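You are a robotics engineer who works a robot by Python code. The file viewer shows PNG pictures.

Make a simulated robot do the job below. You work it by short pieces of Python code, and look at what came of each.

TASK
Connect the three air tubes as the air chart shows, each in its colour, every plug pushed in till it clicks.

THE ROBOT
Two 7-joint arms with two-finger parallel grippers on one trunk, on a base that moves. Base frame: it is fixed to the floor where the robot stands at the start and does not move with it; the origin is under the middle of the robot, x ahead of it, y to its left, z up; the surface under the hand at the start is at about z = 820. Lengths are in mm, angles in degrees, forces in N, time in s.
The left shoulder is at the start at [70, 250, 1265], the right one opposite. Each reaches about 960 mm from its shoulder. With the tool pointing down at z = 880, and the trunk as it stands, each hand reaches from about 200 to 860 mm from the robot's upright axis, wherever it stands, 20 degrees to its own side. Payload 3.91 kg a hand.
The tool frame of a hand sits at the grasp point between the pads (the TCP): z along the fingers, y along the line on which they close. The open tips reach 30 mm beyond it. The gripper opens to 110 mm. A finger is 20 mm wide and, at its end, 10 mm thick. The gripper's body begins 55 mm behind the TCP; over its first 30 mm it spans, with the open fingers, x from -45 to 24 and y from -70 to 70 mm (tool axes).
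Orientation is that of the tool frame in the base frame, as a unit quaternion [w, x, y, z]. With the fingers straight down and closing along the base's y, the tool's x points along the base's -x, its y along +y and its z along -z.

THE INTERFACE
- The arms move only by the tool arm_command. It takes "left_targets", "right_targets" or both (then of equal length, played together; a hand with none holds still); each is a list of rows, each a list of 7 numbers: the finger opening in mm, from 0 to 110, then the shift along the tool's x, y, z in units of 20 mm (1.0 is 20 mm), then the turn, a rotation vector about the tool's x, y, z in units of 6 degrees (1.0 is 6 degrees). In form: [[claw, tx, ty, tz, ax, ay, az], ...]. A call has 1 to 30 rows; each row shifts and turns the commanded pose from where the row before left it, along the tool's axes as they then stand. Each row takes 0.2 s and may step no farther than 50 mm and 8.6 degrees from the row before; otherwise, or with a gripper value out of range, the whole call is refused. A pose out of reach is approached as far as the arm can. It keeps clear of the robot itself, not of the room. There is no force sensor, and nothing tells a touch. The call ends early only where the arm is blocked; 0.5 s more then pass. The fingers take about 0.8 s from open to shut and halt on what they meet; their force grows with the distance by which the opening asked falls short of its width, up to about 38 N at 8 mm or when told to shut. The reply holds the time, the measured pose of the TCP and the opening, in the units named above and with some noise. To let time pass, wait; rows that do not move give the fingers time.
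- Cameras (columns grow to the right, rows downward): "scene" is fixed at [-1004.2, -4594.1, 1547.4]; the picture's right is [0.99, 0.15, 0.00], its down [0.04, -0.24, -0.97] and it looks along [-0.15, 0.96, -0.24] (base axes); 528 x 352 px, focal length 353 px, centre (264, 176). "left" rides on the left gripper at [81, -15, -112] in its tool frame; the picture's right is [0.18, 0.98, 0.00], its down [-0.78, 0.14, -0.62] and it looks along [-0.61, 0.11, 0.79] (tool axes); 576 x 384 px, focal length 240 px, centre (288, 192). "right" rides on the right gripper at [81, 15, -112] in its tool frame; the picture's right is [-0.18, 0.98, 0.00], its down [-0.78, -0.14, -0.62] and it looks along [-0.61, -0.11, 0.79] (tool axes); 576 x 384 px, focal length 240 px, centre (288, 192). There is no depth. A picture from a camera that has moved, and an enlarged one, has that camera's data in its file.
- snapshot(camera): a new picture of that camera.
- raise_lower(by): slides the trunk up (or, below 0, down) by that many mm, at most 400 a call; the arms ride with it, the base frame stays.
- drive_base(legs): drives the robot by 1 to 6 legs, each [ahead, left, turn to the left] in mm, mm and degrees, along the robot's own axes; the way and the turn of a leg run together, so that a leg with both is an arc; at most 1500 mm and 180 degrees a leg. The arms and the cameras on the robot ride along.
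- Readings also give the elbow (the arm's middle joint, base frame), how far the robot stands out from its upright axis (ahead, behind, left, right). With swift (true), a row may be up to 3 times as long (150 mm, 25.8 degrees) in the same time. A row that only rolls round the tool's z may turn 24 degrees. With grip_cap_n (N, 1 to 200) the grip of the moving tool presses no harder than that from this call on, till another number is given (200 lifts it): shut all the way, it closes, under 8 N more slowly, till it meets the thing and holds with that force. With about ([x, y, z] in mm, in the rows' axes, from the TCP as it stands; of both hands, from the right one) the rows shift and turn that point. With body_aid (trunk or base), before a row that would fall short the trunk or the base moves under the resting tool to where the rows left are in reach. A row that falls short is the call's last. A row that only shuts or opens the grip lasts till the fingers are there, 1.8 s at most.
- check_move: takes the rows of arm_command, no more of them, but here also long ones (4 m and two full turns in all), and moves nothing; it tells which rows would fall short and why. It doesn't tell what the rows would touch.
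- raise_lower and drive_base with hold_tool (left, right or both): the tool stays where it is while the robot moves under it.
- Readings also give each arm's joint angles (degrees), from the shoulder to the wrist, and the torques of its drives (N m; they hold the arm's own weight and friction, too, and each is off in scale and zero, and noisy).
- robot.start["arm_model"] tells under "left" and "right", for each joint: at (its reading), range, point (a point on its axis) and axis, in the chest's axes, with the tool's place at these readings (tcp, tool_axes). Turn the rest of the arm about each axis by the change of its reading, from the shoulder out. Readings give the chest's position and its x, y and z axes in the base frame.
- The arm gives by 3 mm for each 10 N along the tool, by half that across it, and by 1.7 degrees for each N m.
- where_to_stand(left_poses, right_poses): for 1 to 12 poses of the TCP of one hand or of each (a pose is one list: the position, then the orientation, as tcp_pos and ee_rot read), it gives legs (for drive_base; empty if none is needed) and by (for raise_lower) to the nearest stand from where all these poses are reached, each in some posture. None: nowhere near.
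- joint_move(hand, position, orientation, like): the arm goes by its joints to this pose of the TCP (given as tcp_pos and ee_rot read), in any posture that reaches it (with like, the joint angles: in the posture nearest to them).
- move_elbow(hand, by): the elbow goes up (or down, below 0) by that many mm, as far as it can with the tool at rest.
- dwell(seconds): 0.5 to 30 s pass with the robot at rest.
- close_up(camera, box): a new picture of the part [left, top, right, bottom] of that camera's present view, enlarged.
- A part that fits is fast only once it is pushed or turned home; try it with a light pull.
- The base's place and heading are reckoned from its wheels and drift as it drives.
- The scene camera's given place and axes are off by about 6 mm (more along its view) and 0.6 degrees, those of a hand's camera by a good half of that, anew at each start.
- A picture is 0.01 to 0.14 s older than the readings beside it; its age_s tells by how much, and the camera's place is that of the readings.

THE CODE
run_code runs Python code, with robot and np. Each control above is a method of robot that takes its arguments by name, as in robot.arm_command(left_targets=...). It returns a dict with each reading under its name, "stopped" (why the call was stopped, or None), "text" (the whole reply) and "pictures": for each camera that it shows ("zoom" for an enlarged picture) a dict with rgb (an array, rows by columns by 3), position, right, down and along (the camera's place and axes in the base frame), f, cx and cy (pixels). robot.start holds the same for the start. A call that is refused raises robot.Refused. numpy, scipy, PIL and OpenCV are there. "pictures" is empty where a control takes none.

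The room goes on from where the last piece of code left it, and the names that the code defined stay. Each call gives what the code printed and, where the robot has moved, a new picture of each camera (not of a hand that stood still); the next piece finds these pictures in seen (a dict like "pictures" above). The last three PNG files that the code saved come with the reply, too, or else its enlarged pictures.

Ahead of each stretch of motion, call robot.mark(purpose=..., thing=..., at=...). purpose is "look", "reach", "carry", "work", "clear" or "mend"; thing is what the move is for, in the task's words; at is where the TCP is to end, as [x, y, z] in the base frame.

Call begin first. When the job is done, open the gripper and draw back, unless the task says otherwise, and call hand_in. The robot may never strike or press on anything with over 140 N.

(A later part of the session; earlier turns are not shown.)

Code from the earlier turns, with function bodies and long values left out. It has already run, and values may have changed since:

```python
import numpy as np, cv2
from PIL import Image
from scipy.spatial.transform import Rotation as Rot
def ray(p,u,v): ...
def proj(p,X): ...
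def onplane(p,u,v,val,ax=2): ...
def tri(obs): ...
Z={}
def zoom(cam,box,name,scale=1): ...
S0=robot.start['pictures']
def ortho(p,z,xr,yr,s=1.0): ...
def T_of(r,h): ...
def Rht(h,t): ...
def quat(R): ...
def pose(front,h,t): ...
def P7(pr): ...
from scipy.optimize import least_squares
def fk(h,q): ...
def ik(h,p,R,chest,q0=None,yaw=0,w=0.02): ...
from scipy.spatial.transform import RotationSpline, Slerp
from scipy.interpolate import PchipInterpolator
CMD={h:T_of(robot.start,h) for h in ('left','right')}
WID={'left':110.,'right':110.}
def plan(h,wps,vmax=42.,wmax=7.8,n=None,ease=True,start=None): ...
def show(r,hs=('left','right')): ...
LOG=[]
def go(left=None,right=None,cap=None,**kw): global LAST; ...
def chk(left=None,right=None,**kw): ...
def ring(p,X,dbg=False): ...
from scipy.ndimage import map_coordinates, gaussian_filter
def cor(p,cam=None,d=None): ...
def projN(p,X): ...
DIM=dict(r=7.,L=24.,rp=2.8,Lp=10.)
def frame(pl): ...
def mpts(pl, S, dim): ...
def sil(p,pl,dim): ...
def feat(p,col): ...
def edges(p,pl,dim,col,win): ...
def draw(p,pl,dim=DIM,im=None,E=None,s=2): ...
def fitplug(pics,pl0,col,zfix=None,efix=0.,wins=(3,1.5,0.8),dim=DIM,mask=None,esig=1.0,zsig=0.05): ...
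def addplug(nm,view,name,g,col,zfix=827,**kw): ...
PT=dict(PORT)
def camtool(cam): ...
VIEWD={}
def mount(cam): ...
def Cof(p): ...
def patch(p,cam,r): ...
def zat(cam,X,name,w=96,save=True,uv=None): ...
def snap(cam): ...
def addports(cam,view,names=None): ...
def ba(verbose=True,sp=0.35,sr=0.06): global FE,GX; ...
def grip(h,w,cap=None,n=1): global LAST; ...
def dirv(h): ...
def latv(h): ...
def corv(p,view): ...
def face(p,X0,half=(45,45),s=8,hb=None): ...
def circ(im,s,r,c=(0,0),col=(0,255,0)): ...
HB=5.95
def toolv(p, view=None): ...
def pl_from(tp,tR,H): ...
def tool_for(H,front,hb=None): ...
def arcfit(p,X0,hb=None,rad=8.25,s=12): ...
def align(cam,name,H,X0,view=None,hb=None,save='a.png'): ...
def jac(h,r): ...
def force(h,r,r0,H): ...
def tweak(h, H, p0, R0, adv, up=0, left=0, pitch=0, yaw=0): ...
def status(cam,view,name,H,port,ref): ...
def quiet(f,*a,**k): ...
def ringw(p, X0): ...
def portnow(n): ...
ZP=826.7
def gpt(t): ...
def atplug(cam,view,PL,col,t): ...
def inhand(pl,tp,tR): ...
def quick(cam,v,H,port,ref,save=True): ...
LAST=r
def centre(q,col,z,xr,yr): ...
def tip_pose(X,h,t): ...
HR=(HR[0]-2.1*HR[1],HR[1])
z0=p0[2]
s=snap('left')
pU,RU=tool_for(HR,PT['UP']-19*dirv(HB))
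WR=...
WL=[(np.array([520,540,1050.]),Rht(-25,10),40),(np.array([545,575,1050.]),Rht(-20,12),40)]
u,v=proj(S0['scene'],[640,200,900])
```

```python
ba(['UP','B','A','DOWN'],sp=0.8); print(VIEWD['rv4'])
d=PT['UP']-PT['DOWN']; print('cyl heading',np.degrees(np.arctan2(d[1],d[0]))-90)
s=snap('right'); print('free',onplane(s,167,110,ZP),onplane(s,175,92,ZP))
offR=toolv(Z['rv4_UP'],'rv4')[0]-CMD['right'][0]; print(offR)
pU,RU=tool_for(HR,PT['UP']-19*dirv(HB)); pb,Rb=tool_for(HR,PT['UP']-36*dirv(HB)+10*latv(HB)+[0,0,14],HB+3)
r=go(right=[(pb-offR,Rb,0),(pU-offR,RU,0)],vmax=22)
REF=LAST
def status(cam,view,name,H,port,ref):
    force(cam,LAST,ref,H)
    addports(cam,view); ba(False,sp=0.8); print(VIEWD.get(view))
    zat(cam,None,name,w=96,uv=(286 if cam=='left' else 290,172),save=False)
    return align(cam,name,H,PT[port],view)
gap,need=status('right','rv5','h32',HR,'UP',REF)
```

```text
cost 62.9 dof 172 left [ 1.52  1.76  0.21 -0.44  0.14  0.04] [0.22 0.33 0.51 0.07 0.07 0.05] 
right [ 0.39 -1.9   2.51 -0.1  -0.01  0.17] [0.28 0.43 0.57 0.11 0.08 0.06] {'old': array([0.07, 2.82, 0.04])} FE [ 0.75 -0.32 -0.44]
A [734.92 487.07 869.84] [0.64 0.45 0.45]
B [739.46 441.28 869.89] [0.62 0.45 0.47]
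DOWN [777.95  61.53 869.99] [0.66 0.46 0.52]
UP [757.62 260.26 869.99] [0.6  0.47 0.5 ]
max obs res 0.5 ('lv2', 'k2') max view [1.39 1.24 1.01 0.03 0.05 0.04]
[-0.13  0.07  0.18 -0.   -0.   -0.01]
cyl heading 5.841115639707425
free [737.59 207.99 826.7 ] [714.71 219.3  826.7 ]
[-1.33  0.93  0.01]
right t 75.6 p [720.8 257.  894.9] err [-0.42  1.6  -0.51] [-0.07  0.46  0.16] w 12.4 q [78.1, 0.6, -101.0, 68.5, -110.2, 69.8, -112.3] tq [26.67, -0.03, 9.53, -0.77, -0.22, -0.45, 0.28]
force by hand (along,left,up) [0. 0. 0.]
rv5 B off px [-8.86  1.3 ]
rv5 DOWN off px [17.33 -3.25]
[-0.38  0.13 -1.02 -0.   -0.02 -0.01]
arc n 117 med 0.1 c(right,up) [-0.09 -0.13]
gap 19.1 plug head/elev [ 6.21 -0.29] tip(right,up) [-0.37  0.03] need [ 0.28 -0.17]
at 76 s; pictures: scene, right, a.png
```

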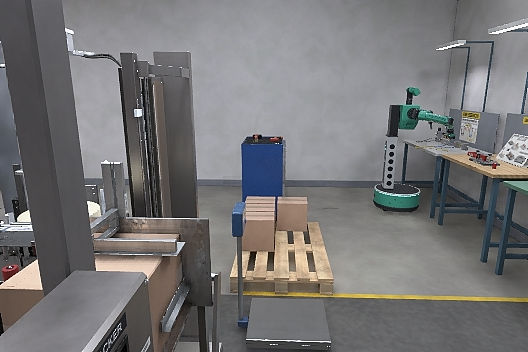

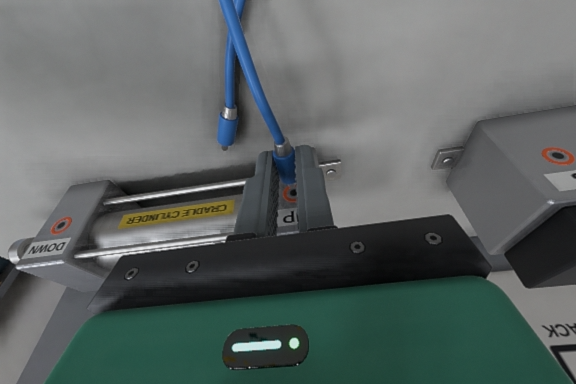

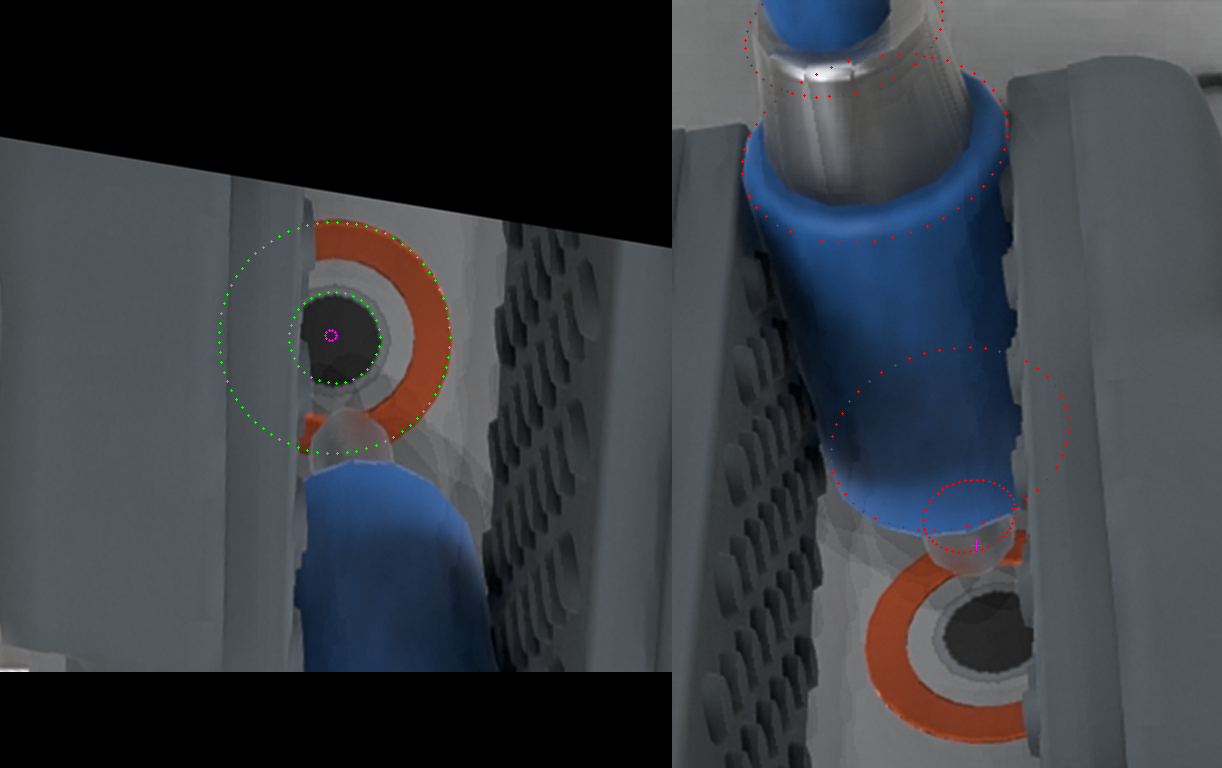

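```python
s=snap('right'); print('free',onplane(s,226,143,ZP),onplane(s,229,118,ZP))
pa,Ra=pose((695,-5,935),-8,14)
robot.mark(purpose='mend',thing='uncross the blue tube and bring the left hand to its second plug',at=[float(x) for x in pa])
WR=[(*pose((715,215,895),3,14),0),(pa,Ra,0)]
WL=[(np.array([585,470,1030.]),Rht(-8,14),38),(*pose((650,300,965),5,15),36)]
chk(left=WL,right=WR,vmax=32)
r=go(left=WL,right=WR,vmax=32)
addports('left','lv33'); addports('right','rv6')
```

```text
free [740.05 208.72 826.7 ] [717.25 217.17 826.7 ]
left 10 left hand would fall short: row 9, 10 (row 9: the arm would meet the other arm; short by 5.0 mm and 0.0 degrees; the last pose is in reach with the trunk moved by 50.0 mm; with body_aid the robot looks for a place from which the rows are in reach)
right 10 every row is in reach
left t 78.9 p [631.3 301.3 989.1] err [ 0.95  3.02 -1.47] [-0.04 -0.19 -0.26] w 36.9 q [65.1, 38.4, -74.0, 113.2, 57.2, -93.5, 74.5] tq [21.11, 2.47, 9.39, 3.74, -0.46, 0.46, -0.07]
right t 78.9 p [673.3  -3.2 961.6] err [-2.63 -0.88  1.07] [-0.17  0.08  0.  ] w 12.4 q [85.3, 37.5, -101.3, 104.1, -111.6, 74.2, -100.8] tq [23.21, 1.48, 10.58, -1.12, -0.21, -0.4, 0.31]
lv33 B off px [2.32 1.84]
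lv33 A off px [2.6  1.83]
lv33 sB off px [2.97 1.83]
lv33 sA off px [3.25 1.94]
lv33 DOWN off px [-0.12  0.28]
rv6 DOWN off px [ 3.18 -0.13]
at 79 s; pictures: scene, right, left, 420_zoom.png, 421_zoom.png, 423_zoom.png
```

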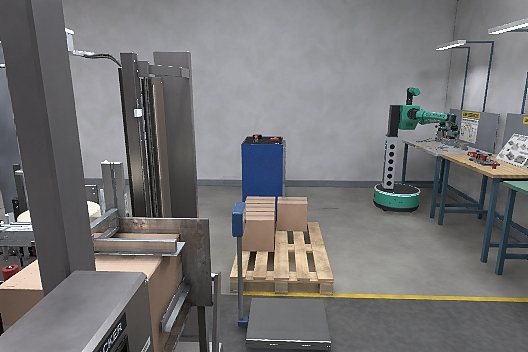

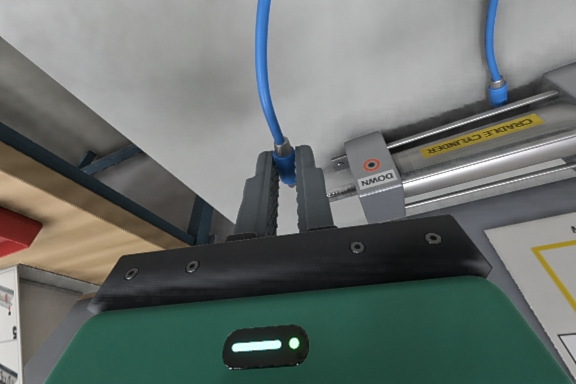

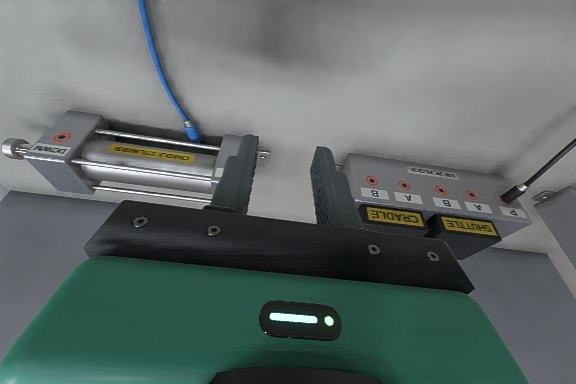

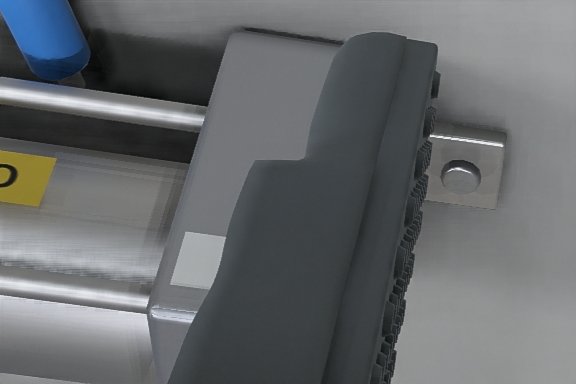

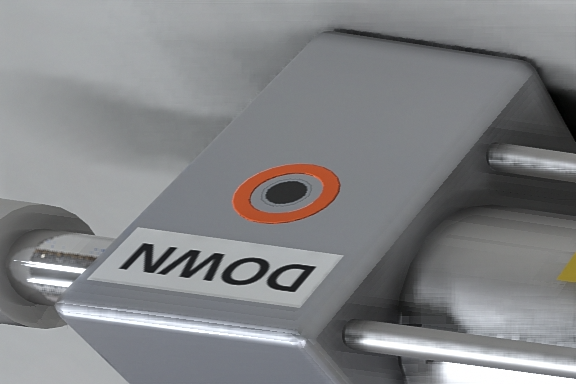

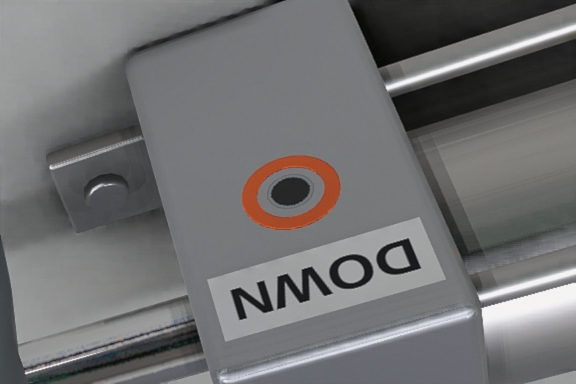

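```python
u,v=proj(S0['scene'],[640,100,880]); zoom('scene',[u-21,v-12,u+21,v+16],'s10',2)
s=snap('left'); print('free',onplane(s,195,139,ZP),onplane(s,188,124,ZP))
Image.fromarray(ortho(s,825,(450,850),(-100,500),1.6)).save('a.png')
```

```text
s10 (352, 528, 3) 4433.6 -2061.7 578.3
free [777.45 201.17 826.7 ] [753.5  193.48 826.7 ]
at 79 s; pictures: s10.png, a.png
```

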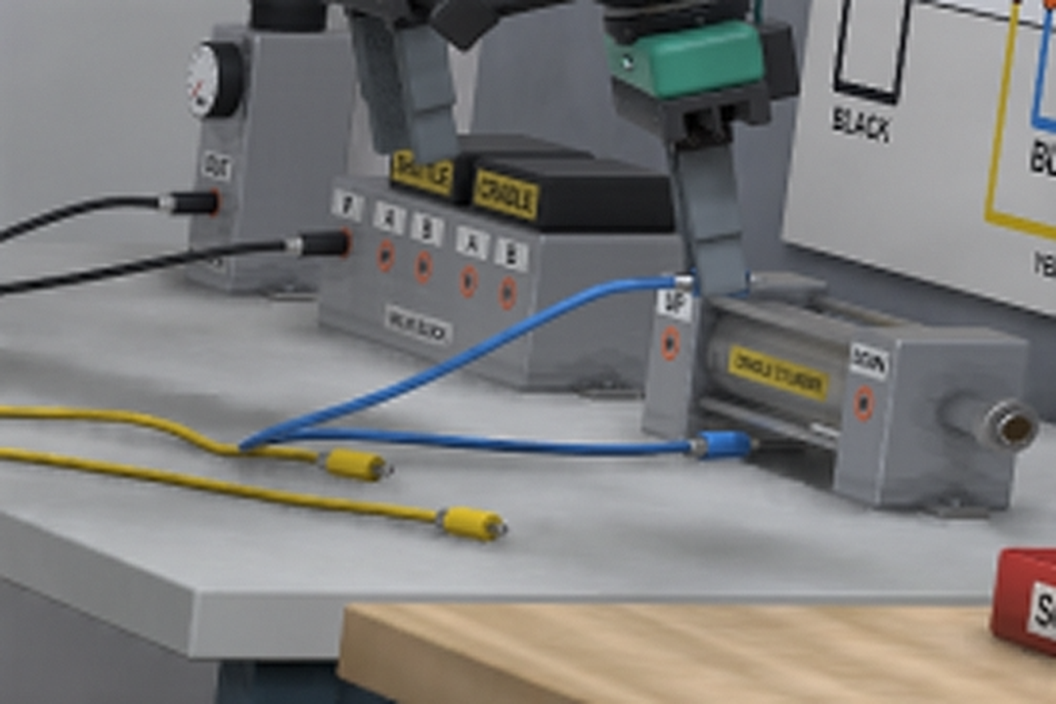

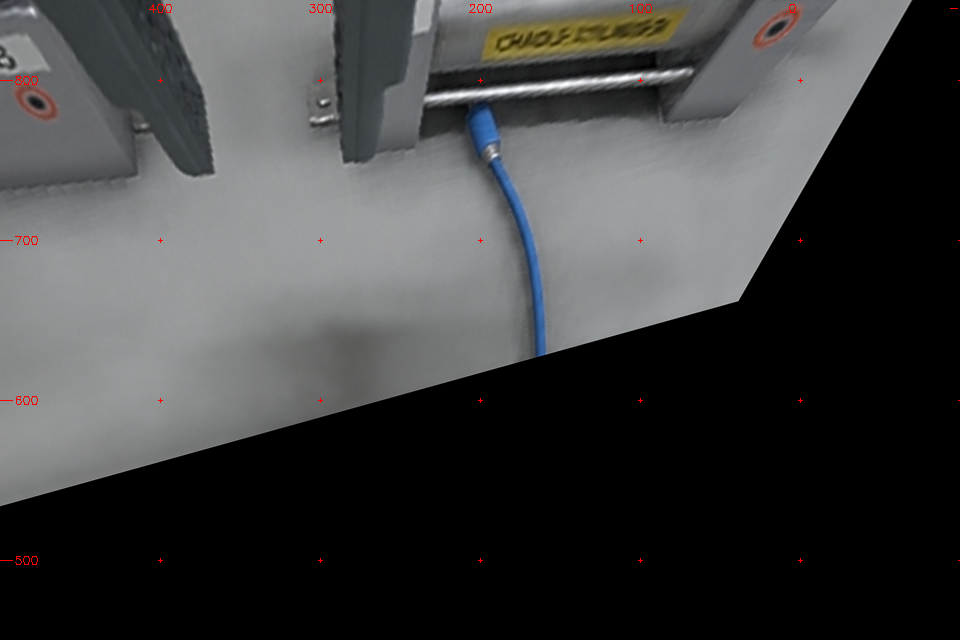

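```python
pa,Ra=pose((618,-12,1010),-8,14)
robot.mark(purpose='mend',thing='draw the free blue plug away from the cylinder',at=[float(x) for x in pa])
r=go(right=[(pa,Ra,0)],vmax=24)
u,v=proj(S0['scene'],[640,100,880]); zoom('scene',[u-21,v-12,u+21,v+16],'s11',2)
s=snap('left'); Image.fromarray(ortho(s,825,(450,850),(-100,500),1.6)).save('a.png')
```

```text
right t 80.4 p [ 598.9  -10.5 1037.6] err [-0.03 -1.18  2.07] [-0.17  0.08  0.  ] w 12.4 q [92.5, 43.5, -99.4, 120.2, -106.7, 81.5, -93.3] tq [21.23, 1.43, 10.47, -1.6, -0.09, -0.29, 0.24]
s11 (352, 528, 3) 4433.6 -2061.7 578.3
at 81 s; pictures: scene, right, s11.png, a.png
```

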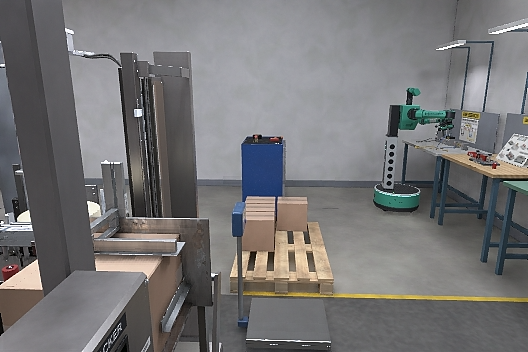

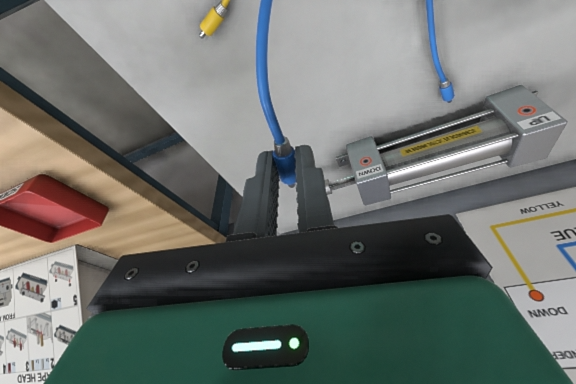

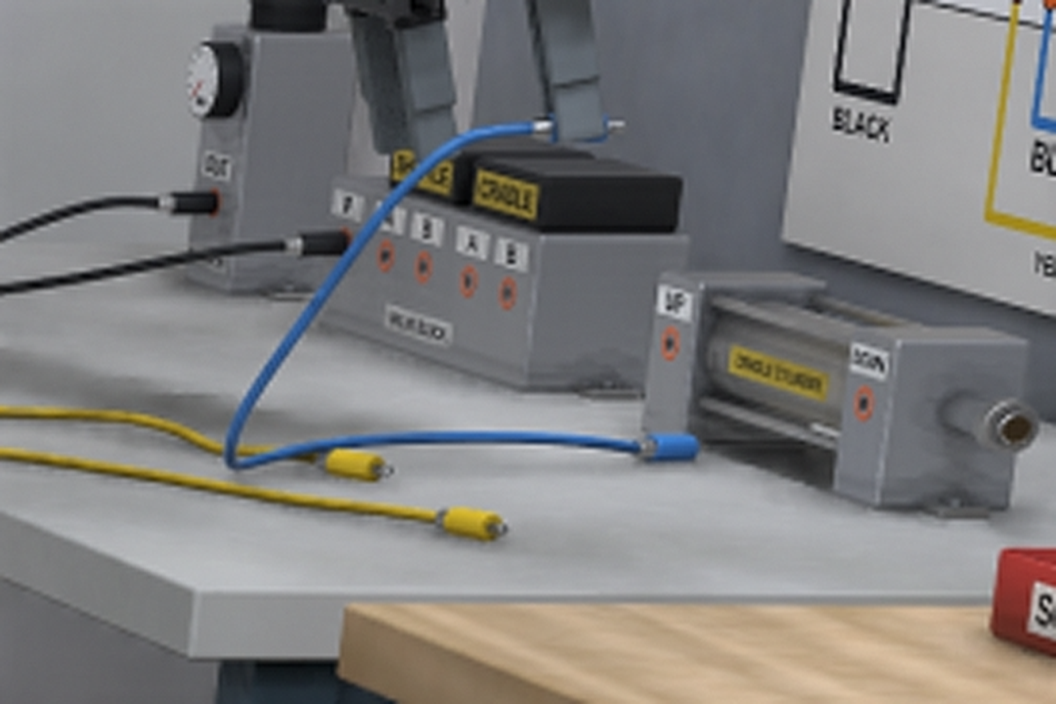

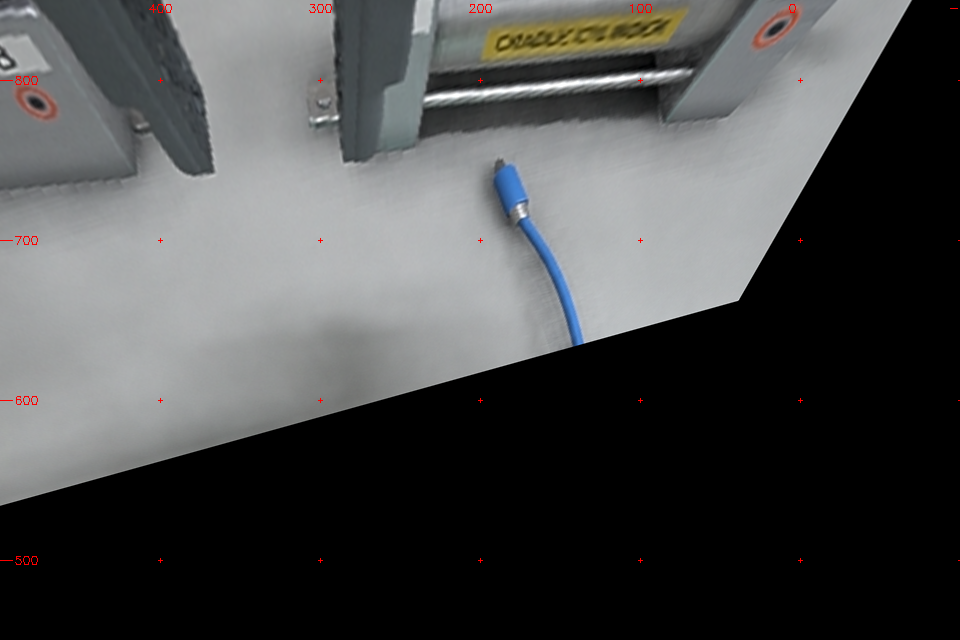

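```python
addports('left','lv34'); addports('right','rv7'); ba(False,sp=0.8)
g=np.array([743,185,ZP,22,0.])
pa=zat('left',g[:3]-10*dirv(22),'lv34b',w=72,save=False); pb=zat('right',g[:3]-10*dirv(22),'rv7b',w=72,save=False)
qa,qb=corv(pa,'lv34'),corv(pb,'rv7')
PL,E=fitplug([qa],g,'blue',zfix=ZP,wins=(4,2,1),esig=0.1)
pl2,E=fitplug([qa,qb],PL,'blue',zfix=None,efix=None,wins=(3,2,1))
Image.fromarray(np.hstack([draw(qa,pl2,E=E[0],s=1),draw(qb,pl2,E=E[1],s=1)])).save('a.png')
offL=toolv(pa,'lv34')[0]-CMD['left'][0]; print(offL)
p,R=pose(PL[:3],PL[3]-2,18)
WL=[(p-offL+[-14,4,50],R,32),(p-offL,R,30)]
chk(left=WL,vmax=26)
```

```text
lv34 B off px [2.58 1.58]
lv34 A off px [2.73 1.52]
lv34 sB off px [3.11 1.65]
lv34 sA off px [3.27 1.61]
lv34 DOWN off px [1.14 0.13]
rv7 UP off px [3.67 5.15]
rv7 DOWN off px [1.84 4.43]
plug [739.63 185.92 826.7   21.68  -0.  ] n 46 med res mm 0.036
plug [739.42 185.78 826.52  20.31  -2.45] n 88 med res mm 0.058
[ 1.27  2.82 -1.48]
left 10 every row is in reach
at 81 s; pictures: scene, a.png
```

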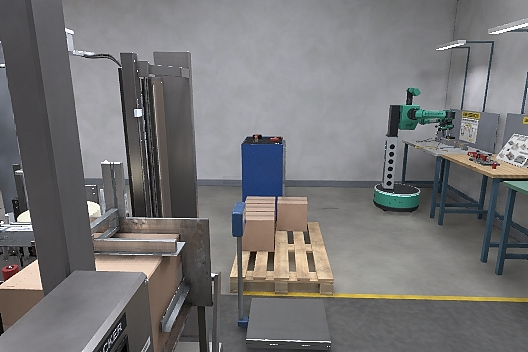

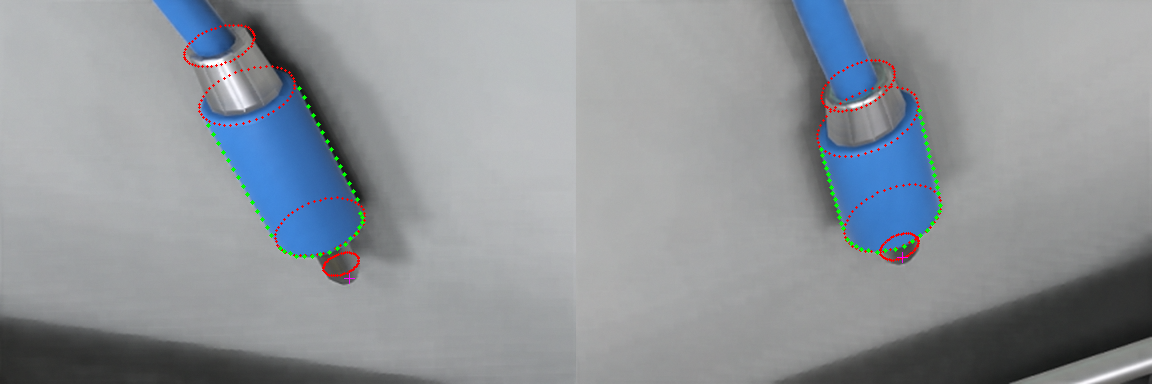

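```python
PL=pl2.copy(); p,R=pose(np.r_[PL[:2],ZP],PL[3],18)
robot.mark(purpose='reach',thing='blue tube, second plug',at=[float(x) for x in p])
r=go(left=[(p-offL+[-14,4,50],R,32),(p-offL,R,30)],vmax=26)
quiet(addports,'left','lv35'); ba(False,sp=0.8); v='lv35' if 'lv35' in VIEWD else None; print(VIEWD.get('lv35'))
pa=zat('left',None,'lv35g',w=120,uv=(286,155),save=False); q=corv(pa,v) if v else cor(pa); tp,tR=toolv(pa,v)
pl,E=fitplug([q],PL,'blue',zfix=826.6,efix=-2.4,esig=0.1,wins=(3,1.5,0.8)); Image.fromarray(draw(q,pl,E=E[0])).save('a.png')
print('in tool',tR.T@(pl[:3]-tp),gpt(18),'low corner',(tp+tR@[10,0,30])[2],'shift',pl[:3]-tp-tR@gpt(18))
```

```text
left t 84.2 p [719.3 178.2 852.8] err [ 0.93  2.56 -1.  ] [ 0.07 -0.22  0.1 ] w 30.3 q [59.7, 13.7, -80.3, 79.2, 42.4, -84.8, 85.9] tq [25.75, -1.26, 9.11, 5.77, -0.4, 0.25, 0.0]
[ 0.07  0.08  0.07 -0.    0.   -0.  ]
plug [738.26 185.84 826.59  20.54  -2.4 ] n 46 med res mm 0.053
in tool [-11.2    0.37  31.25] [-12.13   0.    30.88] low corner 821.202911188627 shift [-0.85  0.08 -0.64]
at 84 s; pictures: scene, left, a.png
```

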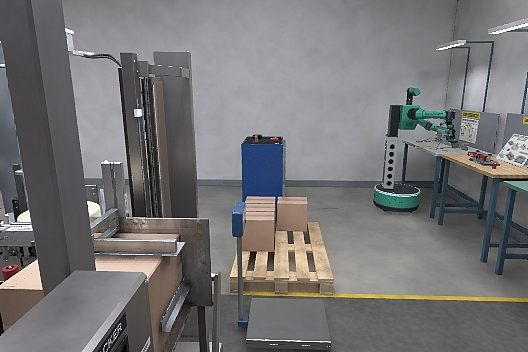

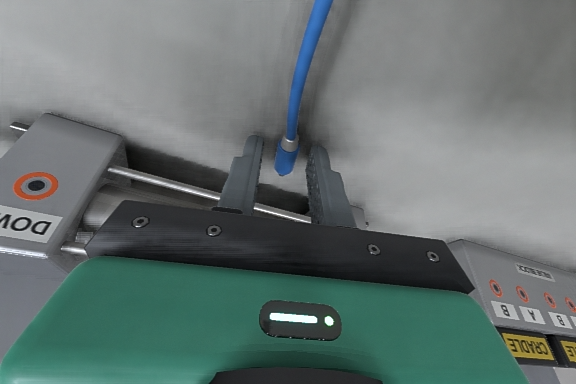

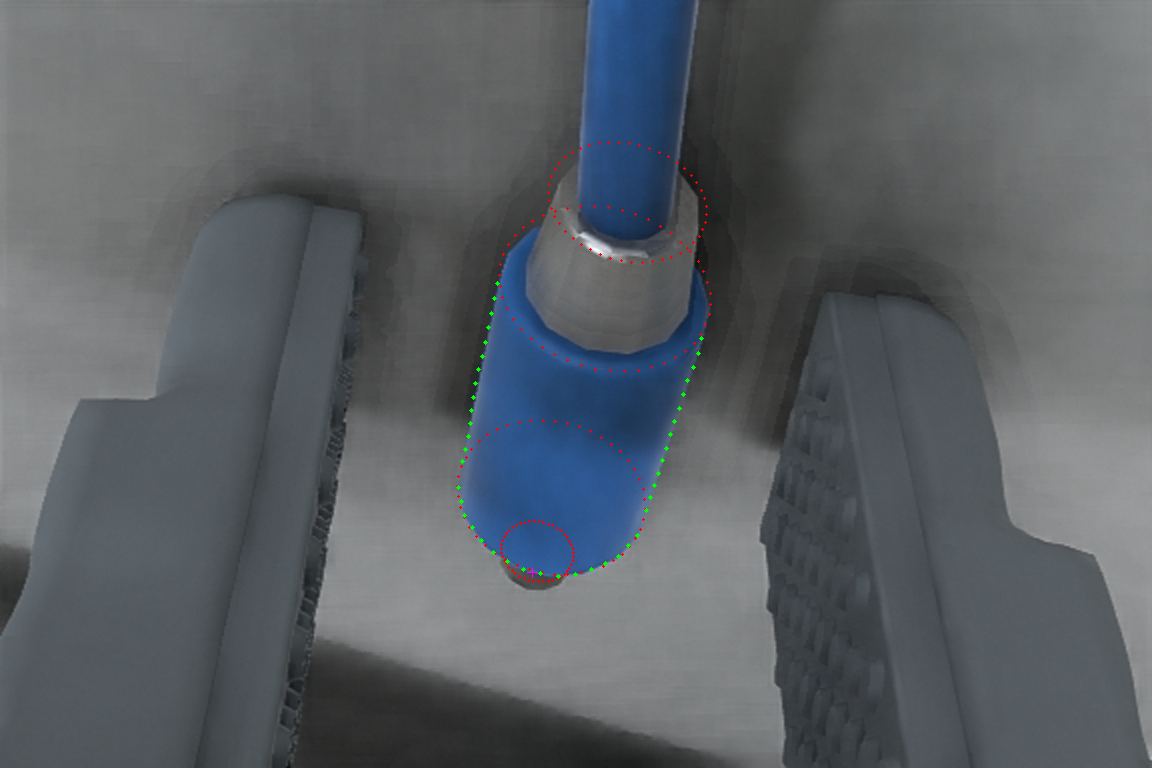

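```python
FER=dict(s=23.0,r=5.9)
def fer_edges(p,pl,col,win):
    F=frame(pl); c=F.T@(p['position']-pl[:3]); a0=np.arctan2(c[2],c[1]); an=a0+np.linspace(-1.25,1.25,24)
    P=lambda a,x=pl: x[:3]+np.stack([np.full(len(a),-FER['s']),FER['r']*np.cos(a),FER['r']*np.sin(a)],1)@frame(x).T
    u=projN(p,P(an)); t=projN(p,P(an+0.01))-u; n=np.stack([t[:,1],-t[:,0]],1); n/=np.linalg.norm(n,axis=1)[:,None]
    cen=projN(p,pl[:3]-F[:,0]*FER['s'])[0]; n*=np.sign(((u-cen)*n).sum(1))[:,None]
    g=feat(p,col); sc=p['f']/((pl[:3]-p['position'])@p['along']); k=np.arange(-win*sc,win*sc+.01,0.25)
    pts=u[:,None,:]+n[:,None,:]*k[None,:,None]; v=map_coordinates(g,[pts[...,1]-.5,pts[...,0]-.5],order=1,mode='nearest'); d=np.gradient(v,axis=1)
    i=d.argmax(1); ok=(i>0)&(i<len(k)-1); return an[ok],pts[np.arange(len(u)),i][ok],n[ok],sc
def ferpts(x,an,s,r): return x[:3]+np.stack([np.full(len(an),-s),r*np.cos(an),r*np.sin(an)],1)@frame(x).T
for nm,v,g in (('rv3g','rv3',[784.9,-117.2,ZP,-24,0]),('rv2b1','rv2',[783.9,-116.4,ZP,-24,0]),('rv2b2','rv2',[800.4,-79.6,ZP,-23.7,0]),('rv3b2','rv3',[802,-80.4,ZP,-23.7,0])):
    q=corv(Z[nm],v); x,E=quiet(fitplug,[q],g,'blue',zfix=ZP,wins=(2,1),esig=0.05); an,m,n,sc=fer_edges(q,x,'blue',2.0)
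    so=least_squares(lambda y:((projN(q,ferpts(x,an,*y))-m)*n).sum(1)/sc,[23,5.9],loss='soft_l1',f_scale=0.1); print(nm,so.x,len(an),np.median(abs(so.fun)))
```

```text
rv3g [24.19  5.42] 24 0.042076996459549175
rv2b1 [23.91  5.45] 24 0.052045269823223134
rv2b2 [24.04  5.38] 24 0.028180734110152872
rv3b2 [24.38  5.34] 24 0.0369457551809161
at 84 s; pictures: none, as the robot has not moved
```

```python
FER=dict(s=24.1,r=5.4)
def fitplug2(pics,pl0,col,zfix=None,zsig=0.05,wins=(2,1.2,0.8),frontonly=False,extra=None):
    pl=np.array(pl0,float)
    for win in wins:
        E=[edges(p,pl,DIM,col,win) for p in pics]; G=[fer_edges(p,pl,col,win+0.8) for p in pics]
        if frontonly: E=[tuple(x[(e[0][:,0]==0)] for x in e[:3])+(e[3],) for e in E]
        def f(x):
            r=[((projN(p,mpts(x,e[0],DIM))-e[1])*e[2]).sum(1)/e[3]/0.15 for p,e in zip(pics,E)]
            r+=[((projN(p,ferpts(x,g[0],FER['s'],FER['r']))-g[1])*g[2]).sum(1)/g[3]/0.15 for p,g in zip(pics,G)]
            if zfix is not None: r.append([(x[2]-zfix)/zsig])
            if extra: r.append(extra(x))
            return np.concatenate(r)
        s=least_squares(f,pl,loss='soft_l1'); pl=s.x
    print('plug2',pl,'n',len(s.fun),'med',round(float(np.median(abs(s.fun)))*0.15,3))
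    return pl,[(None,np.vstack([e[1],g[1]])) for e,g in zip(E,G)]
q=corv(Z['lv35g'],'lv35'); pl,E=fitplug2([q],pl,'blue',zfix=826.6)
Image.fromarray(draw(q,pl,E=E[0])).save('a.png')
fitplug2([qa],PL,'blue',zfix=826.6); fitplug2([qb],PL,'blue',zfix=826.6); _=fitplug2([qa,qb],PL,'blue')
pb=zat('right',pl[:3]-10*dirv(22),'b',w=60)
```

```text
plug2 [738.08 185.74 826.59  20.64  -4.93] n 69 med 0.056
plug2 [739.19 185.7  826.6   18.75  -4.71] n 69 med 0.042
plug2 [739.06 185.67 826.59  21.02  -4.42] n 69 med 0.072
plug2 [739.75 185.88 826.13  20.22  -3.88] n 135 med 0.077
at 84 s; pictures: a.png, b.png
```

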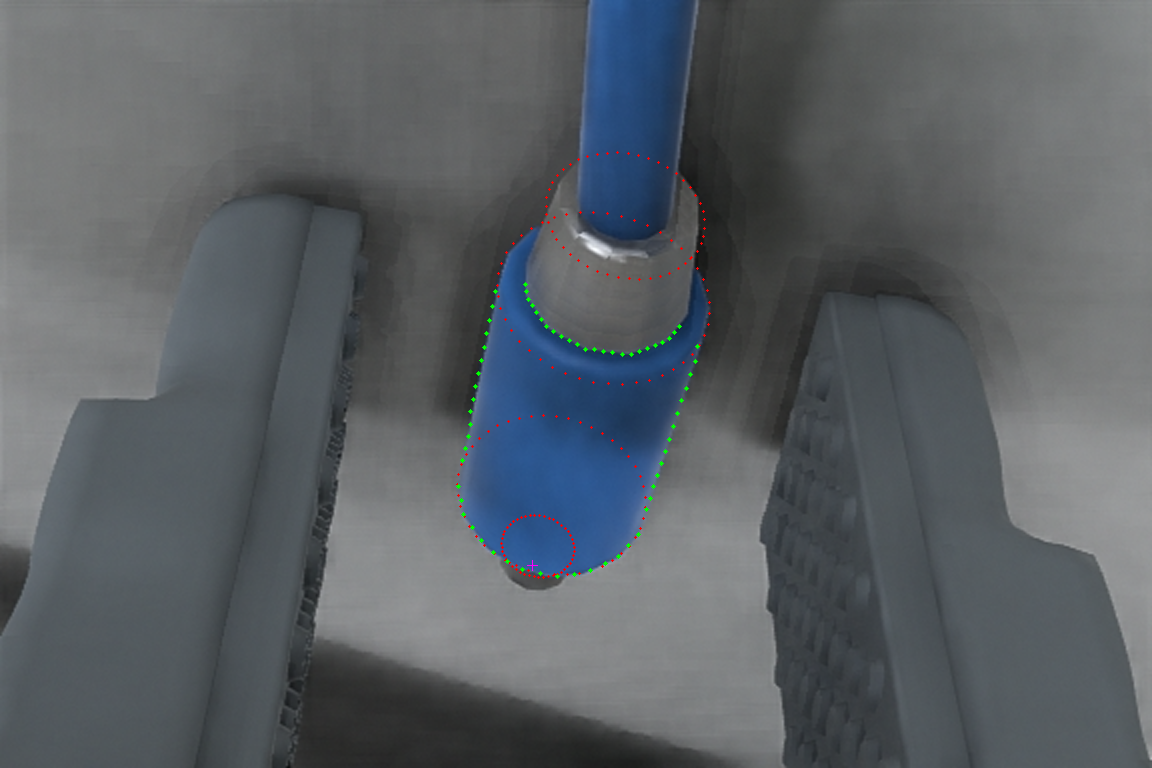

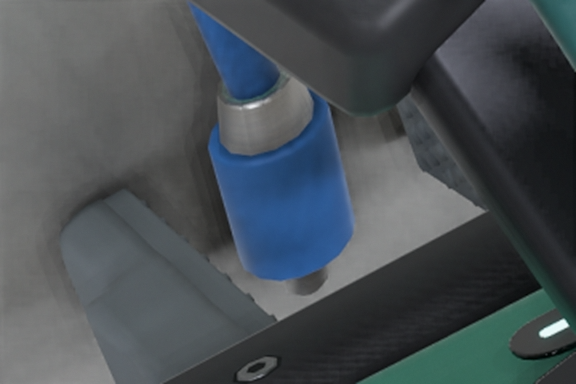

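```python
p0,R0=CMD['left']; sh=np.array([-1.0,-0.3,-0.6])
HL=inhand(np.r_[pl[:4],-4.7],tp+sh,tR)
quiet(go,left=[(p0+sh,R0,24)])
grip('left',0)
def refit(cam,name,H,col,save='a.png',zs=0.4):
    p=Z[name]; q=cor(p); tp,tR=p['tcp'],p['Rt']; x0=pl_from(tp,tR,H); u=frame(x0)[:,2]
    ex=lambda x:[(tR.T@(x[:3]-tp))[1]/0.4,(tR.T@frame(x)[:,0])[1]/np.radians(0.3),((x[:3]-x0[:3])@u)/zs*3]
    x,E=fitplug2([q],x0,col,frontonly=True,extra=ex,wins=(1.5,1.0,0.7))
    Image.fromarray(draw(q,x,E=E[0])).save(save)
    Hn=(tR.T@(x[:3]-tp),tR.T@frame(x)[:,0]); print('H',Hn[0],'tilt',np.degrees(np.arctan2(Hn[1][2],-Hn[1][0])).round(2),'was',H[0],np.degrees(np.arctan2(H[1][2],-H[1][0])).round(2)); return Hn
zat('left',None,'h33',w=96,uv=(286,164),save=False)
HL=refit('left','h33',HL,'blue')
zat('right',None,'h34',w=96,uv=(290,168),save=False)
HR2=refit('right','h34',HR,'blue',save='b.png')
```

```text
left t 85.5 p [717.1 178.5 852.7] err [-0.27  3.16 -0.5 ] [ 0.39 -0.05  0.15] w 12.5 q [59.7, 13.8, -80.3, 79.5, 42.4, -85.0, 86.0] tq [25.1, -1.73, 8.78, 5.4, -0.48, 0.32, -0.05]
plug2 [735.8  185.44 827.11  20.73  -5.65] n 39 med 0.034
H [-11.07  -0.23  30.5 ] tilt 23.63 was [-12.17   0.    30.94] 22.78
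plug2 [ 616.67  -15.16 1011.24   -7.92    0.82] n 38 med 0.025
H [-12.71  -0.01  29.27] tilt 13.09 was [-12.38   0.    29.19] 13.69
at 86 s; pictures: scene, left, a.png, b.png
```

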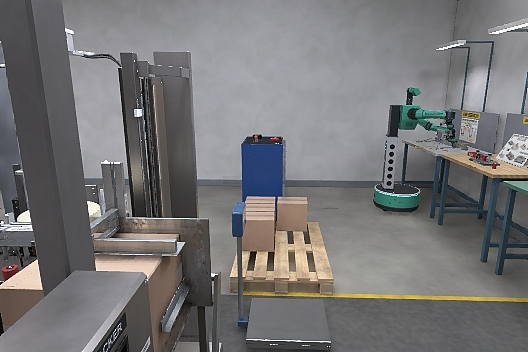

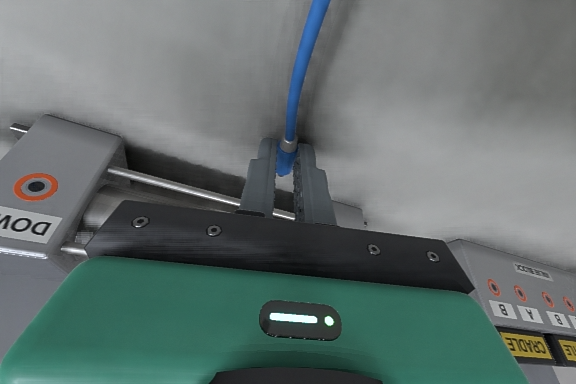

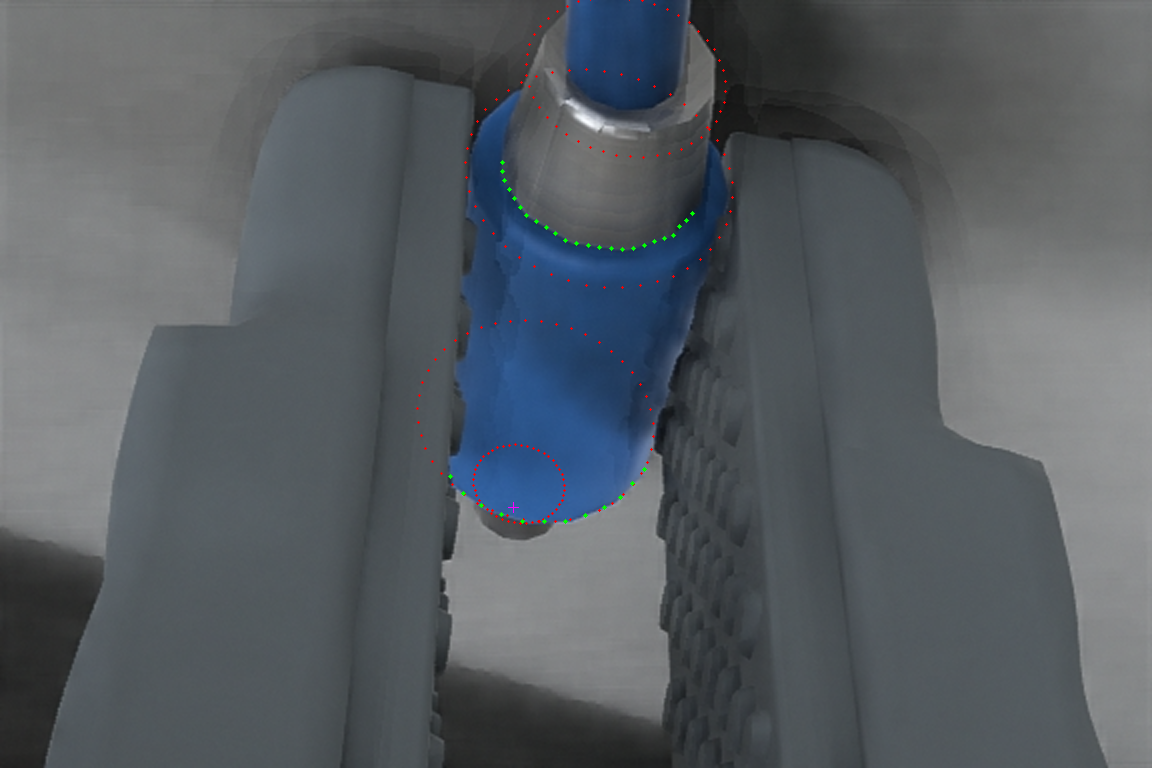

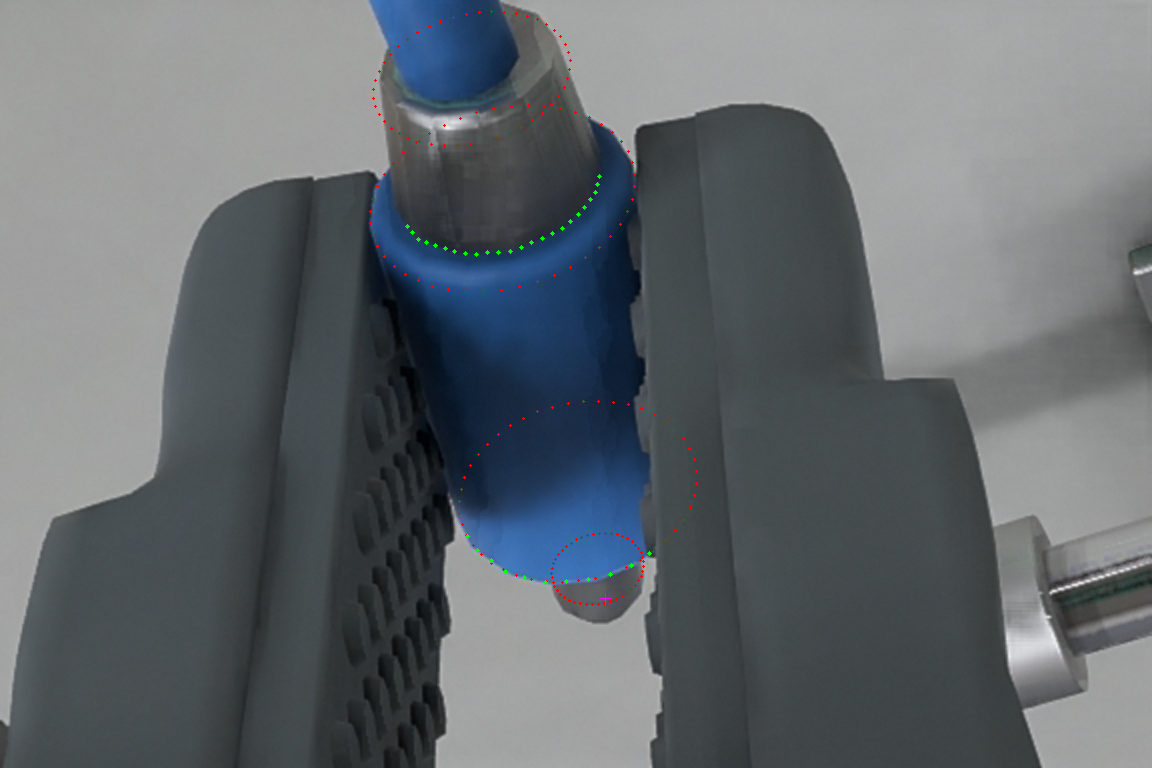

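```python
def axt(t): return np.array([-np.cos(np.radians(t)),0,np.sin(np.radians(t))])
HL=(np.array([-11.1,-0.1,30.5]),axt(23.1)); HR=(HR2[0],axt(13.4))
def chk2(left,right,**kw):
    N=max(len(plan('left',left,**kw)[0]),len(plan('right',right,**kw)[0]))
    print(N,robot.check_move(left_targets=plan('left',left,n=N,**kw)[0][:30],right_targets=plan('right',right,n=N,**kw)[0][:30])['text'])
offL=np.array([0.5,3.0,-0.8]); offR=np.array([-0.9,0.8,-0.3])
pB,RB=tool_for(HL,PT['B']-19*dirv(HB)+[0,0,-0.8]); pU,RU=tool_for(HR,PT['UP']-19*dirv(HB)+[0,0,-0.8])
p0,R0=CMD['left']
WL=[(p0+[-12,2,32],R0,0),(*tool_for(HL,np.array([690,300,950.]),12),0),(*tool_for(HL,np.array([695,420,915.]),7),0),(pB-offL,RB,0)]
WR=[(*tool_for(HR,np.array([625,-5,1012.]),-8),0),(*tool_for(HR,np.array([675,105,975.]),0),0),(*tool_for(HR,np.array([705,228,915.]),5),0),(pU-offR,RU,0)]
chk2(WL,WR,vmax=26)
rl,_=plan('left',WL,n=16,vmax=26); rr,_=plan('right',WR,n=16,vmax=26)
def integ(h,rows):
    p,R=CMD[h]; out=[]
    for w in rows:
        p=p+R@(np.array(w[1:4])*20); R=R@Rot.from_rotvec(np.radians(np.array(w[4:])*6)).as_matrix(); out.append(p)
    return np.array(out)
print(np.round(np.hstack([integ('left',rl),integ('right',rr)[:len(rl)]])))
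```

```text
16 every row is in reach
[[ 713.  176.  865.  606.   -2. 1038.]
 [ 706.  177.  884.  616.   13. 1036.]
 [ 698.  184.  904.  627.   33. 1031.]
 [ 690.  199.  924.  637.   53. 1023.]
 [ 682.  220.  942.  645.   74. 1014.]
 [ 675.  244.  958.  652.   95. 1005.]
 [ 670.  269.  969.  659.  115.  997.]
 [ 668.  293.  974.  664.  137.  988.]
 [ 668.  317.  972.  668.  159.  979.]
 [ 669.  345.  968.  672.  181.  969.]
 [ 670.  373.  960.  677.  201.  959.]
 [ 671.  398.  951.  682.  219.  947.]
 [ 673.  416.  940.  690.  233.  934.]
 [ 679.  426.  925.  702.  244.  918.]
 [ 691.  432.  905.  714.  252.  903.]
 [ 698.  434.  894.  721.  256.  895.]]
at 86 s; pictures: scene
```

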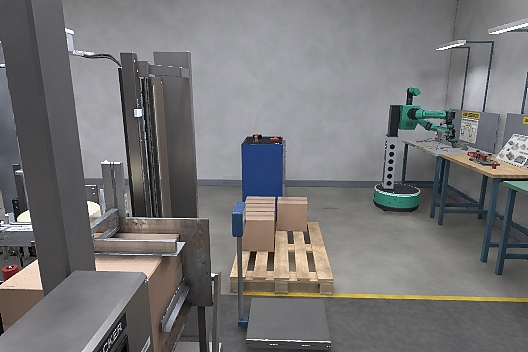

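```python
def plan_s(h,wps,s,N):
    p0,R0=CMD[h]; P=np.array([p0]+[w[0] for w in wps]); fr=Slerp(s,Rot.from_matrix([R0]+[w[1] for w in wps])); W=[WID[h]]+[w[2] for w in wps]
    v=np.ones(N); v[0]=v[-1]=0.45; v[1]=v[-2]=0.85; x=np.clip(np.cumsum(v)/v.sum()*s[-1],0,s[-1])
    rows=[];p,R=p0,R0
    for a,b,w in zip(PchipInterpolator(s,P)(x),fr(x).as_matrix(),np.interp(x,s,W)):
        rows.append([float(w)]+[float(c) for c in R.T@(a-p)/20]+[float(c) for c in np.degrees(Rot.from_matrix(R.T@b).as_rotvec())/6]); p,R=a,b
    return rows,(p,R)
def go_s(WL,WR,s,N,dry=False):
    global LAST
    a,ea=plan_s('left',WL,s,N); b,eb=plan_s('right',WR,s,N)
    A,B=integ('left',a),integ('right',b); print('min sep',np.linalg.norm(A-B,axis=1).min().round(),(A-B)[:,1].min().round(),'max step',max(np.linalg.norm(np.array(a)[:,1:4],axis=1).max(),np.linalg.norm(np.array(b)[:,1:4],axis=1).max())*20)
    t=robot.check_move(left_targets=a,right_targets=b)['text']; print(t)
    if dry or 'every row' not in t: return
    r=robot.arm_command(left_targets=a,right_targets=b); LAST=r; LOG.append(r)
    CMD['left'],CMD['right']=ea,eb; WID['left'],WID['right']=WL[-1][2],WR[-1][2]; show(r); return r
WR=[(*tool_for(HR,np.array([619,-14,1011.]),-8),0),(*tool_for(HR,np.array([665,75,985.]),-2),0),(*tool_for(HR,np.array([705,215,918.]),4),0),(pU-offR,RU,0)]
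robot.mark(purpose='carry',thing='blue tube, both plugs to CRADLE B and UP',at=[float(x) for x in pB])
r=go_s(WL,WR,np.array([0,2,7.5,12.5,15.5]),17)
REF=LAST
quiet(addports,'left','lv36'); quiet(addports,'right','rv8'); ba(['B','UP'],sp=0.8); print(VIEWD.get('lv36'),VIEWD.get('rv8'))
zat('left',None,'h35',w=96,uv=(286,172),save=False); gapL,needL=align('left','h35',HL,PT['B'],'lv36',save='a.png')
zat('right',None,'h36',w=96,uv=(290,172),save=False); gapR,needR=align('right','h36',HR,PT['UP'],'rv8',save='b.png')
```

```text
min sep 180.0 179.0 max step 35.23180696765095
every row is in reach
left t 90.1 p [698.4 439.  892.1] err [ 0.26  4.61 -1.58] [-0.12 -0.02  0.35] w 12.5 q [58.4, 50.1, -77.3, 101.7, 47.4, -70.5, 62.1] tq [21.0, 5.22, 10.07, 4.48, -0.42, 0.41, -0.05]
right t 90.1 p [721.2 256.3 895.4] err [0.5  0.58 0.22] [ 0.35 -0.15 -0.02] w 12.4 q [78.4, 0.6, -101.5, 68.8, -109.9, 69.3, -111.7] tq [27.49, 0.59, 10.04, -1.15, -0.18, -0.51, 0.33]
cost 81.7 dof 216 left [ 1.43  1.76  0.09 -0.44  0.17  0.02] [0.2  0.32 0.46 0.07 0.06 0.04] 
right [ 0.51 -1.86  2.05 -0.1  -0.04  0.14] [0.26 0.41 0.5  0.1  0.07 0.05] {'old': array([0.01, 2.33, 0.06])} FE [ 0.82 -0.3  -0.46]
B [739.66 441.82 869.91] [0.5  0.34 0.43]
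UP [757.69 260.57 870.18] [0.48 0.34 0.46]
max obs res 1.53 ('lv36', 'A') max view [1.9  1.21 1.06 0.03 0.04 0.04]
[-1.9   0.54 -0.36 -0.01 -0.01  0.  ] [ 0.36 -0.4  -0.31  0.    0.01 -0.04]
arc n 116 med 0.06 c(right,up) [ 0.21 -0.1 ]
gap 18.99 plug head/elev [ 6.38 -0.26] tip(right,up) [ 0.24 -0.88] need [-0.02  0.77]
arc n 112 med 0.06 c(right,up) [-0.18 -0.18]
gap 18.0 plug head/elev [5.83 0.03] tip(right,up) [-0.01 -0.4 ] need [-0.16  0.22]
at 90 s; pictures: scene, right, left, a.png, b.png
```

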